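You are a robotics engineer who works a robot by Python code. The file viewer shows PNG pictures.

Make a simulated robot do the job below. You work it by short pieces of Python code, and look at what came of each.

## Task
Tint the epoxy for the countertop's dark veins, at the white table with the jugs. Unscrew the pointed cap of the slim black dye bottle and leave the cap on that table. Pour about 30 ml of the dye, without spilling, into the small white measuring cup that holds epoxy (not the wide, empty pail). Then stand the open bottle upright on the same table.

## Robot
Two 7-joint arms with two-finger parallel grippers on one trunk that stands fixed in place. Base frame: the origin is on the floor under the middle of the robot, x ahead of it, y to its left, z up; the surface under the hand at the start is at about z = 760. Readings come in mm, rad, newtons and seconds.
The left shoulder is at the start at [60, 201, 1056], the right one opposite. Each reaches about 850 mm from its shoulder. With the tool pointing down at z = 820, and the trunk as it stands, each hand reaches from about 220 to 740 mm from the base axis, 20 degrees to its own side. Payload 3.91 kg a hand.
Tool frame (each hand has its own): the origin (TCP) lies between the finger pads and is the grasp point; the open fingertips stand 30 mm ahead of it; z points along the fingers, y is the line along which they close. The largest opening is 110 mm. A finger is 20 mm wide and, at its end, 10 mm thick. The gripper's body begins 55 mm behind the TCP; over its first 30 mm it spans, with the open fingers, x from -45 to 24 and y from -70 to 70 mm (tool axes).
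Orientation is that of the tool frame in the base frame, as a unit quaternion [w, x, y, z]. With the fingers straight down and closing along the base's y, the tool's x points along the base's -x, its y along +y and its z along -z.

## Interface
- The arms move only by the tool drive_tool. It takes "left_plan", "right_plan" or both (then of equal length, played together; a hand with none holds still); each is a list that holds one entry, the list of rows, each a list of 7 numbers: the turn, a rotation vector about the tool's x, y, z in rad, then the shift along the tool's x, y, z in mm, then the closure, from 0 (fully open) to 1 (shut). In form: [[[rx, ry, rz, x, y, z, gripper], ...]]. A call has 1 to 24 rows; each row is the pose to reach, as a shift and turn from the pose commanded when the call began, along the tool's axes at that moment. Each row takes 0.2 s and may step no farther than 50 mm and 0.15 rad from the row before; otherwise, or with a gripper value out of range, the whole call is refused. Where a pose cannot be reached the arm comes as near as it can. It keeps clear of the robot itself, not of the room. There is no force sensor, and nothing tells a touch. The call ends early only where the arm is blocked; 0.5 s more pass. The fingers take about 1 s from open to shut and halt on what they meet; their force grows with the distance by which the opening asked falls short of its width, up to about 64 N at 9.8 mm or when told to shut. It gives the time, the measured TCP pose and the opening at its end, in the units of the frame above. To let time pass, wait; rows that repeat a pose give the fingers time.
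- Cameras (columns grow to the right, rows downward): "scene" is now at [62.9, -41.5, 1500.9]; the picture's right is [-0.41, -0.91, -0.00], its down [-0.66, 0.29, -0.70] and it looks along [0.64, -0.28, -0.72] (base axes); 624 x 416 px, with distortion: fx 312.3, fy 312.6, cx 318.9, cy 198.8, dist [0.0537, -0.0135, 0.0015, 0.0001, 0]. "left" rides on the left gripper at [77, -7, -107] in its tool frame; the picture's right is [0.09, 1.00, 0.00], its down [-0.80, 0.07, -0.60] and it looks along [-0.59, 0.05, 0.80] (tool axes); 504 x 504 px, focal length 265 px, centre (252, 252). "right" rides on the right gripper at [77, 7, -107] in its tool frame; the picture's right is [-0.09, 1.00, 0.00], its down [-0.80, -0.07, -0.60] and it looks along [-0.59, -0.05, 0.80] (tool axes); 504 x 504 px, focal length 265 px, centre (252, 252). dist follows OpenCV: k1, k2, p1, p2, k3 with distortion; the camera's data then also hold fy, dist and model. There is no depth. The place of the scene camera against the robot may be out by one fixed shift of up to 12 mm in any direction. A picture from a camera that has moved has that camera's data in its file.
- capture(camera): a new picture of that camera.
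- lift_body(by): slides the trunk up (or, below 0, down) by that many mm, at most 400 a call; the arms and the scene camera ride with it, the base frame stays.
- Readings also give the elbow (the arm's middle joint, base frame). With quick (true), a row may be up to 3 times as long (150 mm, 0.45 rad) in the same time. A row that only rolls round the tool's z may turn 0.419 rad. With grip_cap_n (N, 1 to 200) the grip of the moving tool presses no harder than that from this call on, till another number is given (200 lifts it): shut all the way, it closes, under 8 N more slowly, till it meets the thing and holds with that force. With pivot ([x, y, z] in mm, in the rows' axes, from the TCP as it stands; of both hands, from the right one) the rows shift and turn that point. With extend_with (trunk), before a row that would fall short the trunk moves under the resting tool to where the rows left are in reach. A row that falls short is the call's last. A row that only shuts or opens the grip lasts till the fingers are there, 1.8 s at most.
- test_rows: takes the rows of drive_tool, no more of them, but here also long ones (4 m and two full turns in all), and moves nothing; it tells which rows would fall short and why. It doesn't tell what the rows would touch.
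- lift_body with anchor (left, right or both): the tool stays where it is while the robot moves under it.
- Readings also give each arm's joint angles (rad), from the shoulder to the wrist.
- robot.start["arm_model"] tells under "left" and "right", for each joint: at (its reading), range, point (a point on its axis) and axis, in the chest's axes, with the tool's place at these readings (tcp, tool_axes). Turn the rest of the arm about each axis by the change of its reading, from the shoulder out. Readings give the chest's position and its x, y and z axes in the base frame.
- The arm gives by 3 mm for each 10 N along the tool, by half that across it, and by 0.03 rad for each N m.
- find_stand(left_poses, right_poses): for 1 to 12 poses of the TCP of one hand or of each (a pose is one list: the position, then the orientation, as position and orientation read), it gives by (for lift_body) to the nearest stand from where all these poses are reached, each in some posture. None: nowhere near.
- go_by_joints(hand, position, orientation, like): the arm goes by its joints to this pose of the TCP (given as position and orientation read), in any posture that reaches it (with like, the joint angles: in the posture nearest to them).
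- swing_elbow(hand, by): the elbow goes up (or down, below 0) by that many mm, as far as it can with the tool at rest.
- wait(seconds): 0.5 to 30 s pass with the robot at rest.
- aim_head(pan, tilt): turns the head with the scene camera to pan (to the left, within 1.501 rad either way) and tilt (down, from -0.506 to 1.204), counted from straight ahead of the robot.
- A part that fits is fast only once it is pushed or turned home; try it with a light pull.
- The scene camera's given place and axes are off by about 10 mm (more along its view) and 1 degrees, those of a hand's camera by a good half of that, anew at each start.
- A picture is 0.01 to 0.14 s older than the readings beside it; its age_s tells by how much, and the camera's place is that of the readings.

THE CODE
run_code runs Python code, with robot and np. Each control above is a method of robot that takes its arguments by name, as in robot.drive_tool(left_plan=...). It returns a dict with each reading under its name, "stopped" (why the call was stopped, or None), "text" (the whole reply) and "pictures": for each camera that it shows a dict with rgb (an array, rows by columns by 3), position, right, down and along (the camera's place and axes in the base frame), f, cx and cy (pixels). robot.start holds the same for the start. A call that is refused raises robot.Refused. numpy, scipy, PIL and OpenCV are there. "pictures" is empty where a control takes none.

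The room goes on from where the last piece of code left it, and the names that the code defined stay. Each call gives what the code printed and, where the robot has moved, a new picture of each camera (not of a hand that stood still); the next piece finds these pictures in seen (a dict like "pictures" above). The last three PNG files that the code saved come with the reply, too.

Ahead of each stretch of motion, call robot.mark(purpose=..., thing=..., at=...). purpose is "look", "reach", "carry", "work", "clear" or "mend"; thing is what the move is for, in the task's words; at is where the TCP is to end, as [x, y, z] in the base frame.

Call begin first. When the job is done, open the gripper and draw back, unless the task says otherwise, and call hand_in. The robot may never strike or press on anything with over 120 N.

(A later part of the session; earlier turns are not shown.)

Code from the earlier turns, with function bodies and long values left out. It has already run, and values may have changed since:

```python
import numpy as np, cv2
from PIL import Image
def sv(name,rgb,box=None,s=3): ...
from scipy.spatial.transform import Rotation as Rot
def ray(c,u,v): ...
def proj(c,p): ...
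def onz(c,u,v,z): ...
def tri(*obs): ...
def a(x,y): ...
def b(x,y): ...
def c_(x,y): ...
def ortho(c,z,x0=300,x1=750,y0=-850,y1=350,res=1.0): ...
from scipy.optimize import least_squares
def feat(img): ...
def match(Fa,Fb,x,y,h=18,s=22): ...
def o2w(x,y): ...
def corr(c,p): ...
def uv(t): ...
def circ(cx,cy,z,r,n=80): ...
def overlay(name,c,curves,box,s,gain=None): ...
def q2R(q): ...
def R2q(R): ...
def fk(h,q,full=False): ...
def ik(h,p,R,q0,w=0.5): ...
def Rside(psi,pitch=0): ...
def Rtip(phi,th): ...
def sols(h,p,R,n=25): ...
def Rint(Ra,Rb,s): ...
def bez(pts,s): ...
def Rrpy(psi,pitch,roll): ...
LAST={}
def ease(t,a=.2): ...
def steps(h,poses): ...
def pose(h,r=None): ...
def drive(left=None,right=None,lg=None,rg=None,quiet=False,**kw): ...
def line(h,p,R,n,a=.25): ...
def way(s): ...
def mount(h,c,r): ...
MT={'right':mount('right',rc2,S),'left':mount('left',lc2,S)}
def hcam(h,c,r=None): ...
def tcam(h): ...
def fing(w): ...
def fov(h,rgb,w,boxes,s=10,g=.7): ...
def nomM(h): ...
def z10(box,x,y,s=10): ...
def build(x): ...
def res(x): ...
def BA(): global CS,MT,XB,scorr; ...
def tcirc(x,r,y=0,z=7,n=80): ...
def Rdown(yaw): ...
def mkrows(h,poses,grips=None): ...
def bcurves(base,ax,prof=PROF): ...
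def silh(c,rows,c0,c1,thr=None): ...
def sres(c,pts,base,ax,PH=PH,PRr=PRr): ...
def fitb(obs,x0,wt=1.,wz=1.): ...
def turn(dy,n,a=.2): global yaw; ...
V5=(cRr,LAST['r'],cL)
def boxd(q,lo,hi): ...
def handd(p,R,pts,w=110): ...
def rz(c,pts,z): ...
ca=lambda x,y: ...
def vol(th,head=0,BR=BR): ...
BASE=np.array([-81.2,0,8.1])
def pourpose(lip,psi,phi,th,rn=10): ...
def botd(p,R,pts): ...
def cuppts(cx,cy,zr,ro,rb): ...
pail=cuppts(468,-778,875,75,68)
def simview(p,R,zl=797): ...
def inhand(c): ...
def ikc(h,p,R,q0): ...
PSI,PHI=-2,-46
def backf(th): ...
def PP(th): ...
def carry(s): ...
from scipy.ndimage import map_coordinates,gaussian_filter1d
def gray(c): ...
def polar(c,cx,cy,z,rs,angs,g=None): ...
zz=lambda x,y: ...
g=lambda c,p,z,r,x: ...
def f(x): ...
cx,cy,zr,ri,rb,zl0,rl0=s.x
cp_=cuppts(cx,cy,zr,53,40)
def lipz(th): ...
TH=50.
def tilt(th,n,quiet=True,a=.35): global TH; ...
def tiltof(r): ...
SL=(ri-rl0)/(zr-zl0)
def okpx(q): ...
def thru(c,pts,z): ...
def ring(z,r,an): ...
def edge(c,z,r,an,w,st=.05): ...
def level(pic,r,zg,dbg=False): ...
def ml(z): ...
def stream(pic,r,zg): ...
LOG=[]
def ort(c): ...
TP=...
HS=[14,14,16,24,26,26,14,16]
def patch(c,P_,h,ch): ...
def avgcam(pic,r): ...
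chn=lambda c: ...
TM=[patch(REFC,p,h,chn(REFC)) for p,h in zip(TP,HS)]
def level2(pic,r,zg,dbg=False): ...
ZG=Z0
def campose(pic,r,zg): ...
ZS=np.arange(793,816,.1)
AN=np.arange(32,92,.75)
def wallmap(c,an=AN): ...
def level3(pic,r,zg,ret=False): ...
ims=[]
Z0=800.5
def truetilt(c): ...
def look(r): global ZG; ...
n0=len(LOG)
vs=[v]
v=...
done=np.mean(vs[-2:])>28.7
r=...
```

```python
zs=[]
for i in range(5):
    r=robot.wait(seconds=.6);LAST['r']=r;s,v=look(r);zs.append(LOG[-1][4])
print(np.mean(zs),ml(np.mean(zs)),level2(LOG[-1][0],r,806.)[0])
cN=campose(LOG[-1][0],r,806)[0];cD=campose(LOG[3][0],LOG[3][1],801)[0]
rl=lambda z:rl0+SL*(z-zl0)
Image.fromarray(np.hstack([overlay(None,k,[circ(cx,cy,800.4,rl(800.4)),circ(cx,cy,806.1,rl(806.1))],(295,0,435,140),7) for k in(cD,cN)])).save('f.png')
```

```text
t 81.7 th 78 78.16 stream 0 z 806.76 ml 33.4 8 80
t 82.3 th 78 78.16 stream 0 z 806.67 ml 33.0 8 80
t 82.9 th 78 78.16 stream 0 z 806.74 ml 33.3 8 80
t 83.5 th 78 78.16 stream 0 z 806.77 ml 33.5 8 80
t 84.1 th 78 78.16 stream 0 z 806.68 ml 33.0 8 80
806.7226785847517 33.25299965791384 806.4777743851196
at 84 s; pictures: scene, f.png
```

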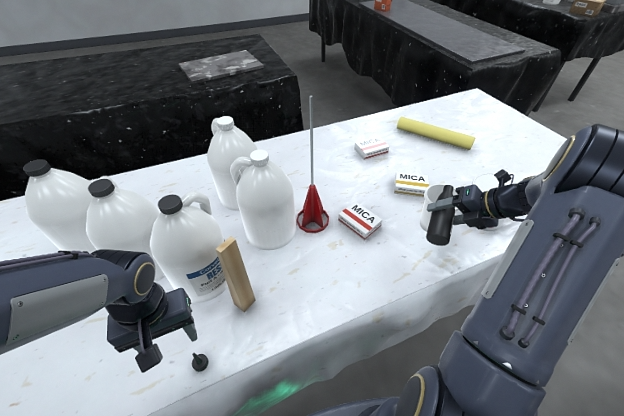

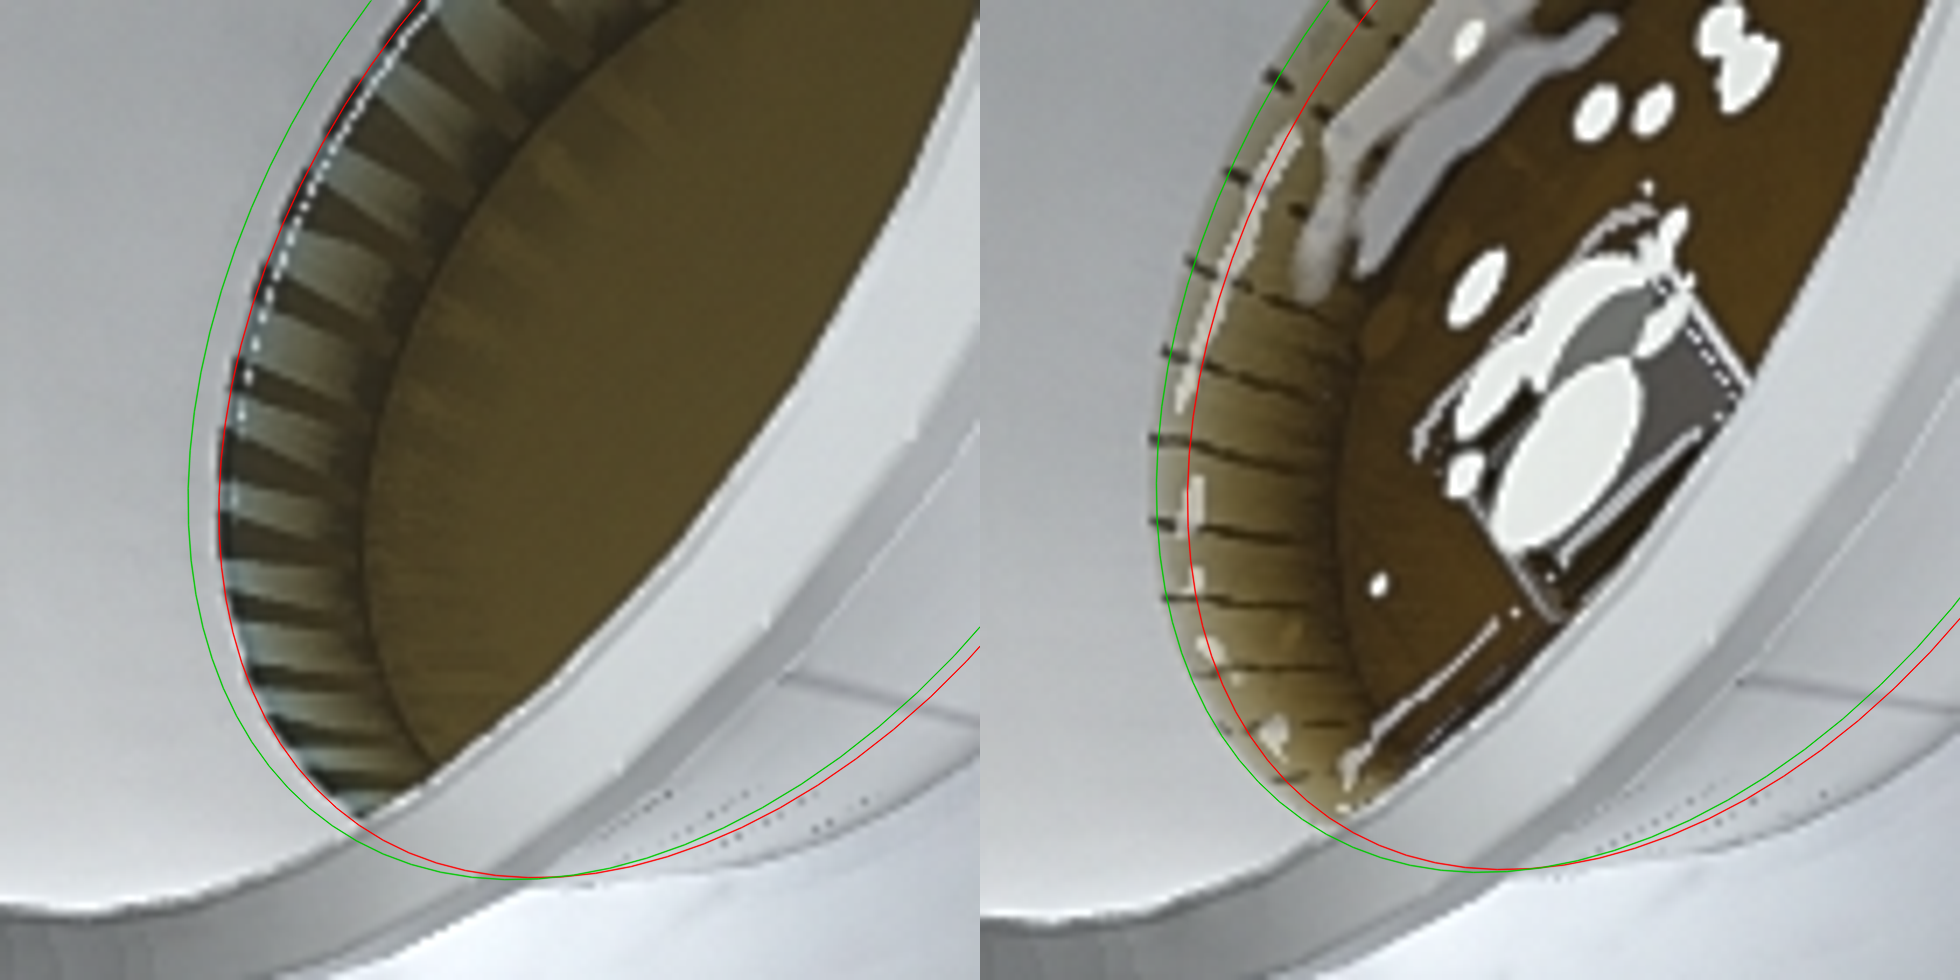

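```python
Rp=Rside(25);Bp=np.array([452,-435,838.3]);pp=Bp-8.3*Rp[:,2]
ps=[PP(78-(78-48)*ease(t/2,.3)*2) for t in np.arange(1,8)/7]
pa,Ra=ps[-1];v0=ps[-1][0]-ps[-2][0];n=17
for t in np.arange(1,n+1)/n:
    s=1-(1-t)**1.7;k=min(1,t/.68);th=48*(1-k)**1.45
    ps.append((bez([pa,pa+[-2,15,22],pp+[-8,-15,105],pp+[0,0,40],pp],s),Rtip(PHI,th)@Rside(PSI+(25-PSI)*ease(min(1,t/.75),.3))))
print(steps('right',ps))
for p,R in ps: print(p.round(),round(float(np.degrees(np.arccos(min(1,R[2,0])))),1),int(botd(p,R,cp_).min()),int(handd(p,R,cp_,53)),int(handd(p,R,pail,53)),round((p+R@BASE)[2]))
pb=pp-75*Rp[:,2]+[0,0,15]
t=robot.test_rows(right_plan=[mkrows('right',ps)]);print(t['text'])
print(robot.test_rows(right_plan=[mkrows('right',ps[3::4]+[(pb,Rp),(pp-90*Rp[:,2]+[0,0,110],Rp)])])['text'])
```

```text
(np.float64(14.909781104409051), 0.10685689297924465)
[ 424. -543.  915.] 77.3 12 27 109 891
[ 424. -544.  914.] 75.1 12 25 110 887
[ 424. -544.  913.] 71.4 14 22 110 882
[ 422. -542.  913.] 66.3 17 21 113 875
[ 421. -540.  917.] 60.2 24 18 118 872
[ 420. -540.  924.] 54.1 31 14 123 872
[ 423. -543.  934.] 48.0 35 17 126 875
[ 423. -534.  940.] 42.1 44 25 135 876
[ 425. -522.  943.] 36.4 52 31 148 874
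[ 427. -507.  941.] 31.0 59 37 156 869
[ 430. -494.  936.] 25.9 65 43 162 861
[ 433. -481.  929.] 21.1 72 50 167 852
[ 435. -470.  920.] 16.6 77 58 171 841
[ 437. -461.  910.] 12.5 83 65 173 830
[ 439. -454.  899.] 8.7 87 64 175 818
[ 441. -448.  888.] 5.4 92 61 175 807
[ 442. -444.  878.] 2.6 95 59 173 797
[ 443. -442.  868.] 0.6 99 58 172 787
[ 444. -440.  860.] 0.0 101 58 171 779
[ 444. -439.  853.] 0.0 103 58 172 772
[ 444. -439.  847.] 0.0 104 59 172 766
[ 444. -439.  843.] 0.0 105 60 172 761
[ 444. -439.  840.] 0.0 105 60 173 758
[ 444. -439.  838.] 0.0 105 60 173 757
every row is in reach
every row is in reach
at 84 s; pictures: scene
```

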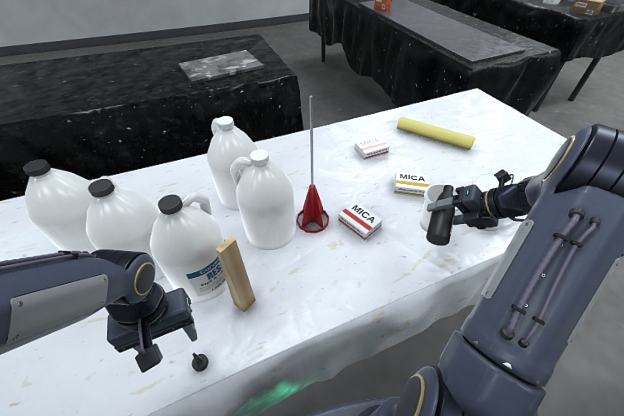

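```python
robot.mark(purpose='carry',thing='stand the open dye bottle upright on the table',at=[float(v) for v in pp])
r=drive(right=ps,rg=1)
c=robot.capture(camera='right')['pictures']['right'];ih=inhand(c);print(ih)
p,R=pose('right');print('base',p+R@ih[0][:3],'axis',R@np.r_[1,ih[0][3:5]])
sv('g.png',robot.capture(camera='scene')['pictures']['scene']['rgb'],(330,160,520,290),7)
```

```text
right t 89.1 at [ 444.5 -437.8  840.4] err [0.  0.7 2.1] [ 0.18 -0.04 -0.17] w 53.3 q [1.159, 0.991, 0.098, 1.679, 1.515, 1.347, 0.162] elb [172.9, -507.4, 1142.6]
(array([-69.982,  -7.754, -15.7  ,   0.05 ,   0.164]), array([96.318,  0.588, 11.563]))
base [ 427.049 -437.14   770.407] axis [0.169 0.02  1.   ]
at 89 s; pictures: scene, right, g.png
```

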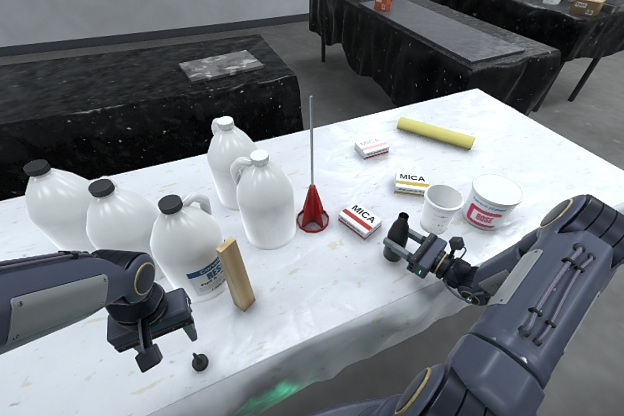

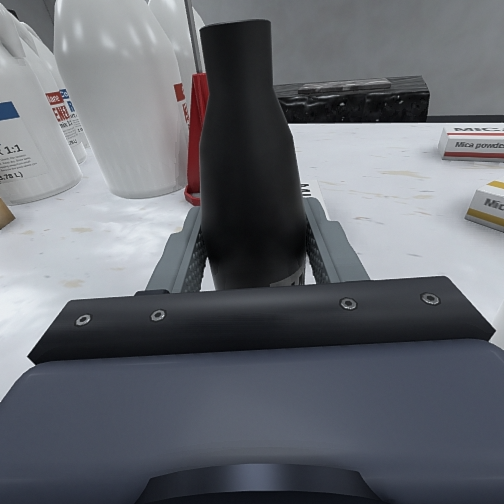

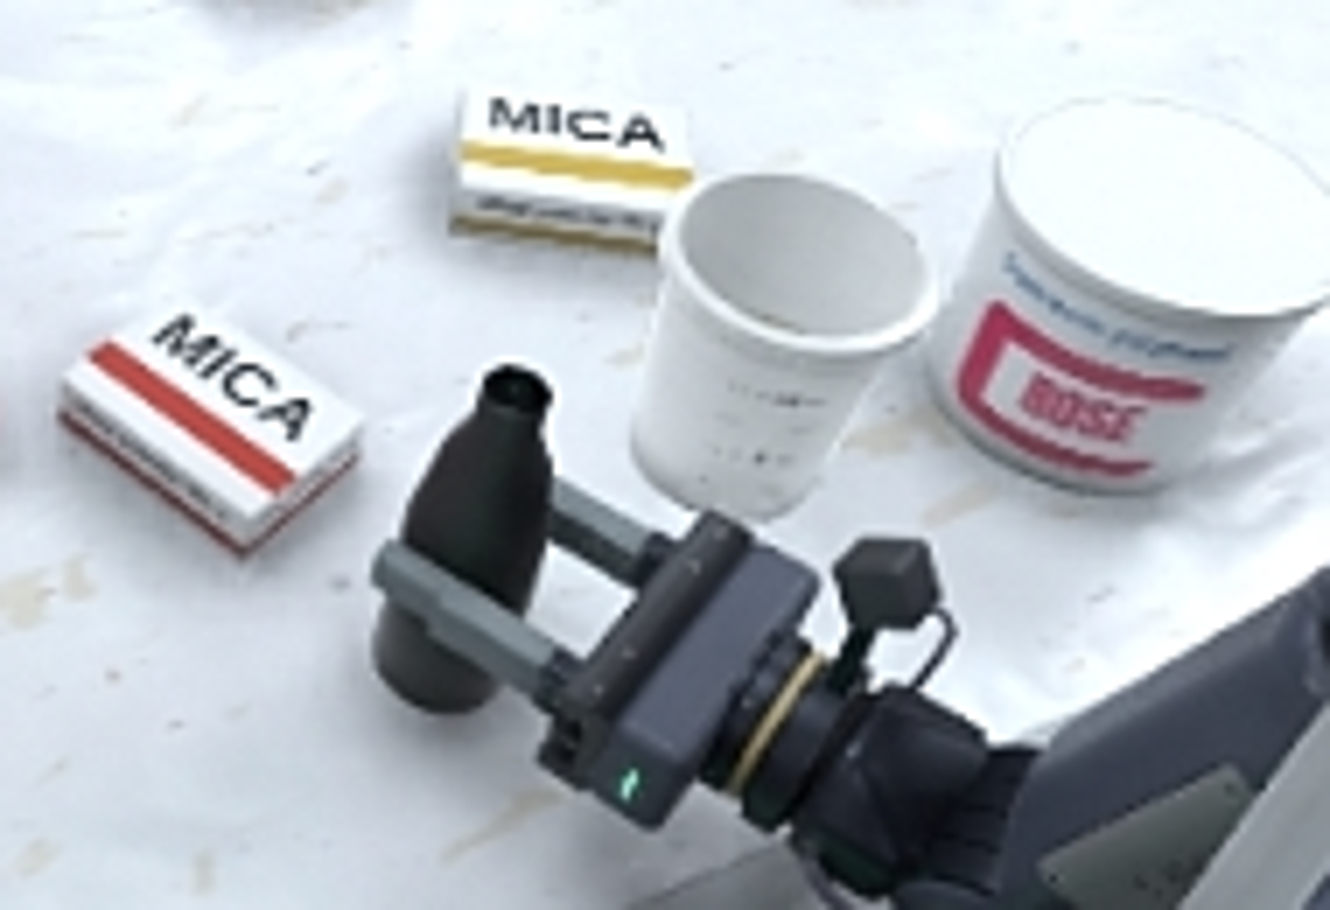

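```python
ims=[]
for k in (V5[0],seen['right']):
    ct=tcam('right');ct['rgb']=k['rgb']
    ims.append(overlay(None,ct,[tcirc(85.1,12.05,0,8.6),tcirc(65,12.05,0,8.6),tcirc(50.8,19.1,0,8.6),tcirc(8.8,26.3,0,8.5)],(180,0,330,295),4,.6))
Image.fromarray(np.hstack(ims)).save('h.png')
p,R=pose('right');print(p+R@BASE,R[:,0])
```

```text
[ 451.914 -434.15   759.217] [-0.001 -0.003  1.   ]
at 89 s; pictures: h.png
```

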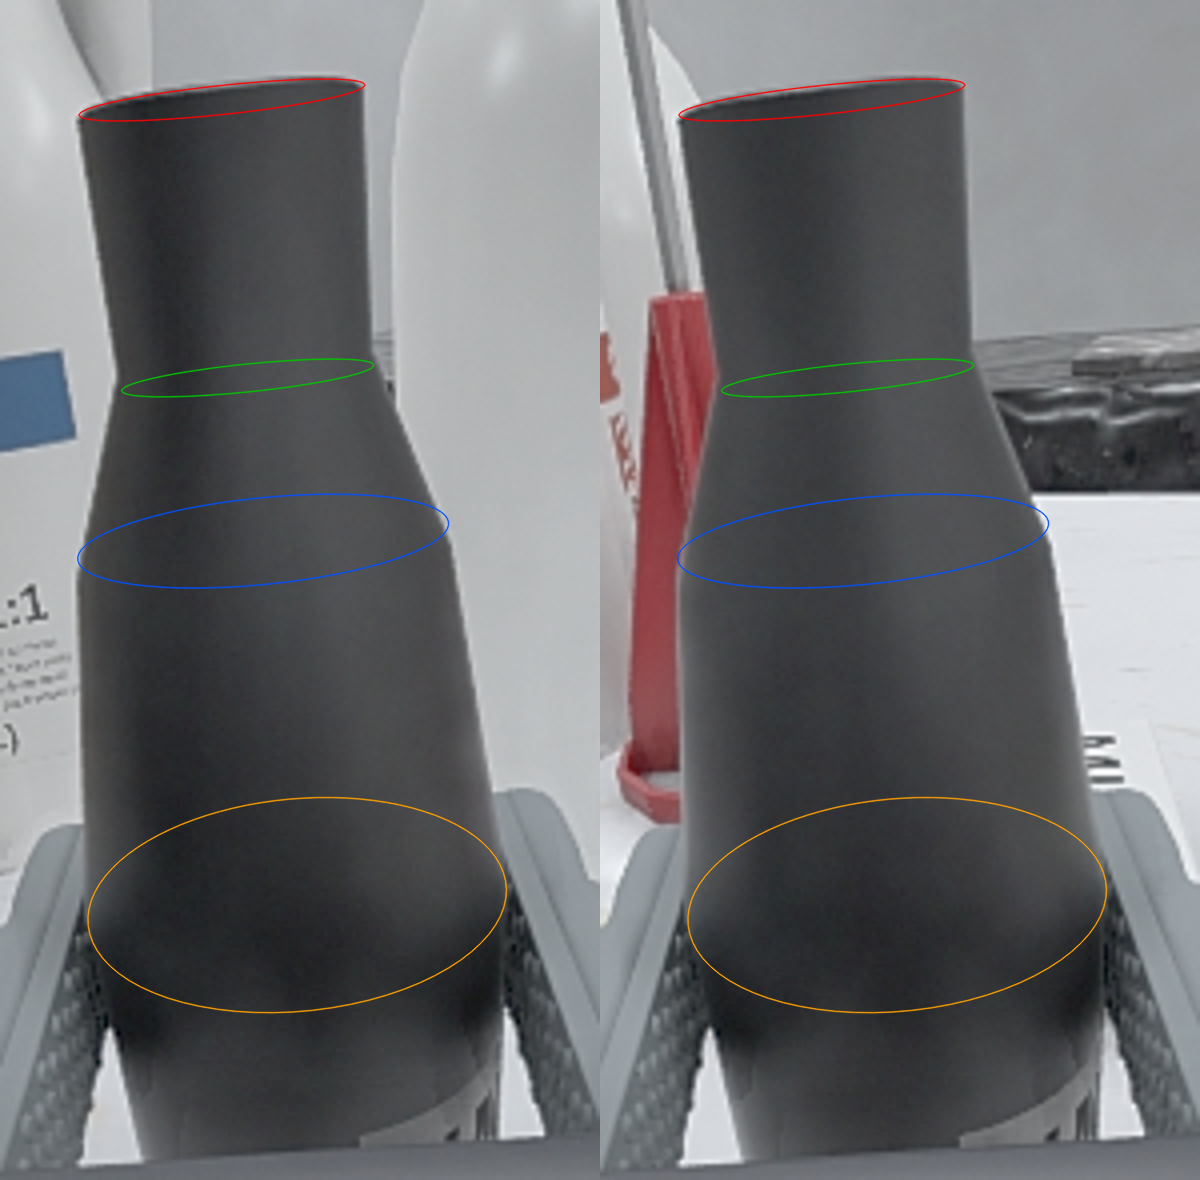

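```python
pe=pp-105*Rp[:,2]+[0,0,85]
ps=[(pp,Rp)]*2+[(bez([pp,pp-85*Rp[:,2]+[0,0,5],pe],ease(t,.3)),Rp) for t in np.arange(1,10)/9]
t=robot.test_rows(right_plan=[mkrows('right',ps,0.)]);print(t['text'],min(handd(p,R,cp_,110) for p,R in ps))
if 'short' not in t['text']:
    robot.mark(purpose='clear',thing='open dye bottle',at=[float(v) for v in pe])
    r=drive(right=ps,rg=[0.]*len(ps))
    k=robot.capture(camera='scene')['pictures']['scene']
    sv('i.png',k['rgb'],(150,100,540,390),4)
```

```text
every row is in reach 54.348695650273726
right t 92.3 at [ 350.2 -481.7  924.7] err [0.9 1.2 1.4] [ 0.15 -0.3  -0.07] w 109.7 q [1.325, 0.714, 0.017, 1.81, 1.358, 1.536, 0.29] elb [112.4, -492.1, 1223.0]
at 92 s; pictures: scene, right, i.png
```

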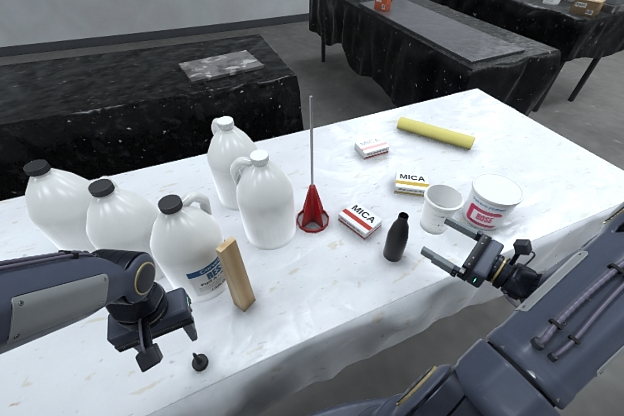

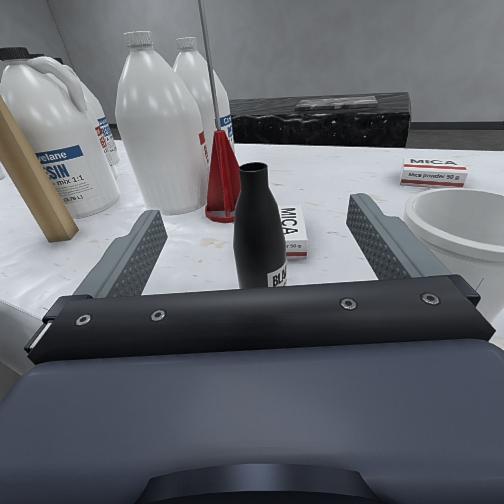

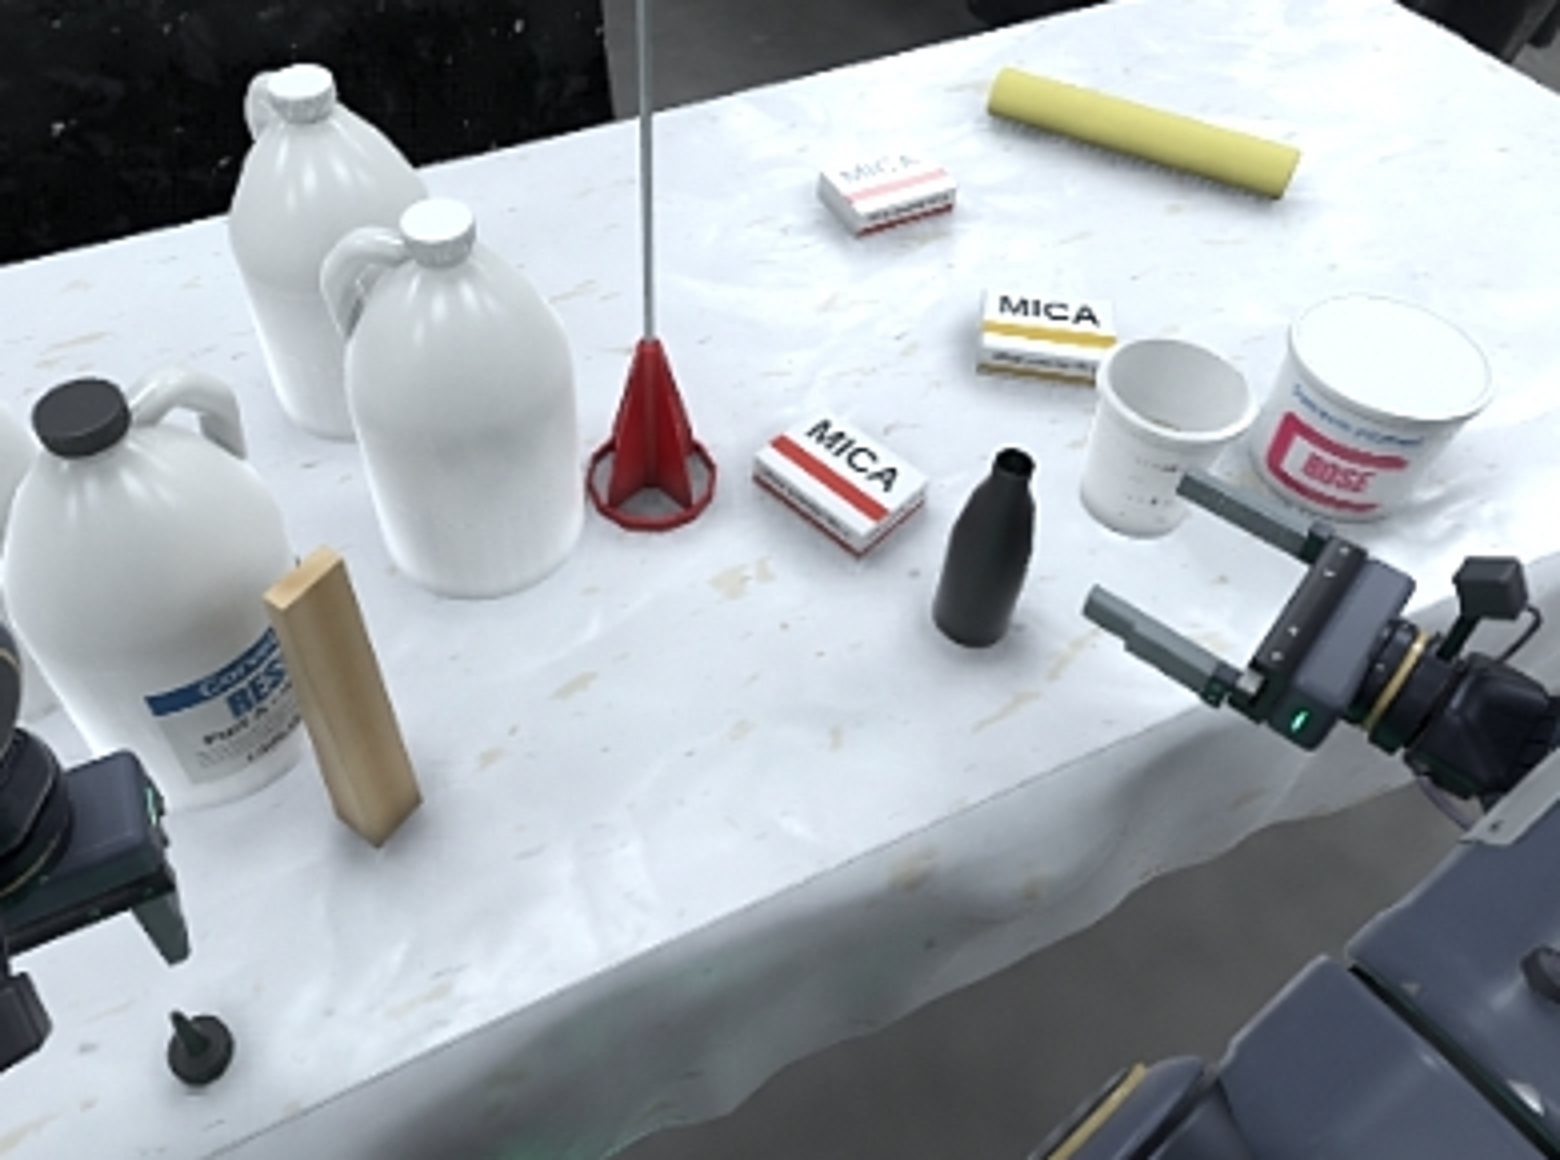

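Request:
hand_in()

```text
Handed in.
```

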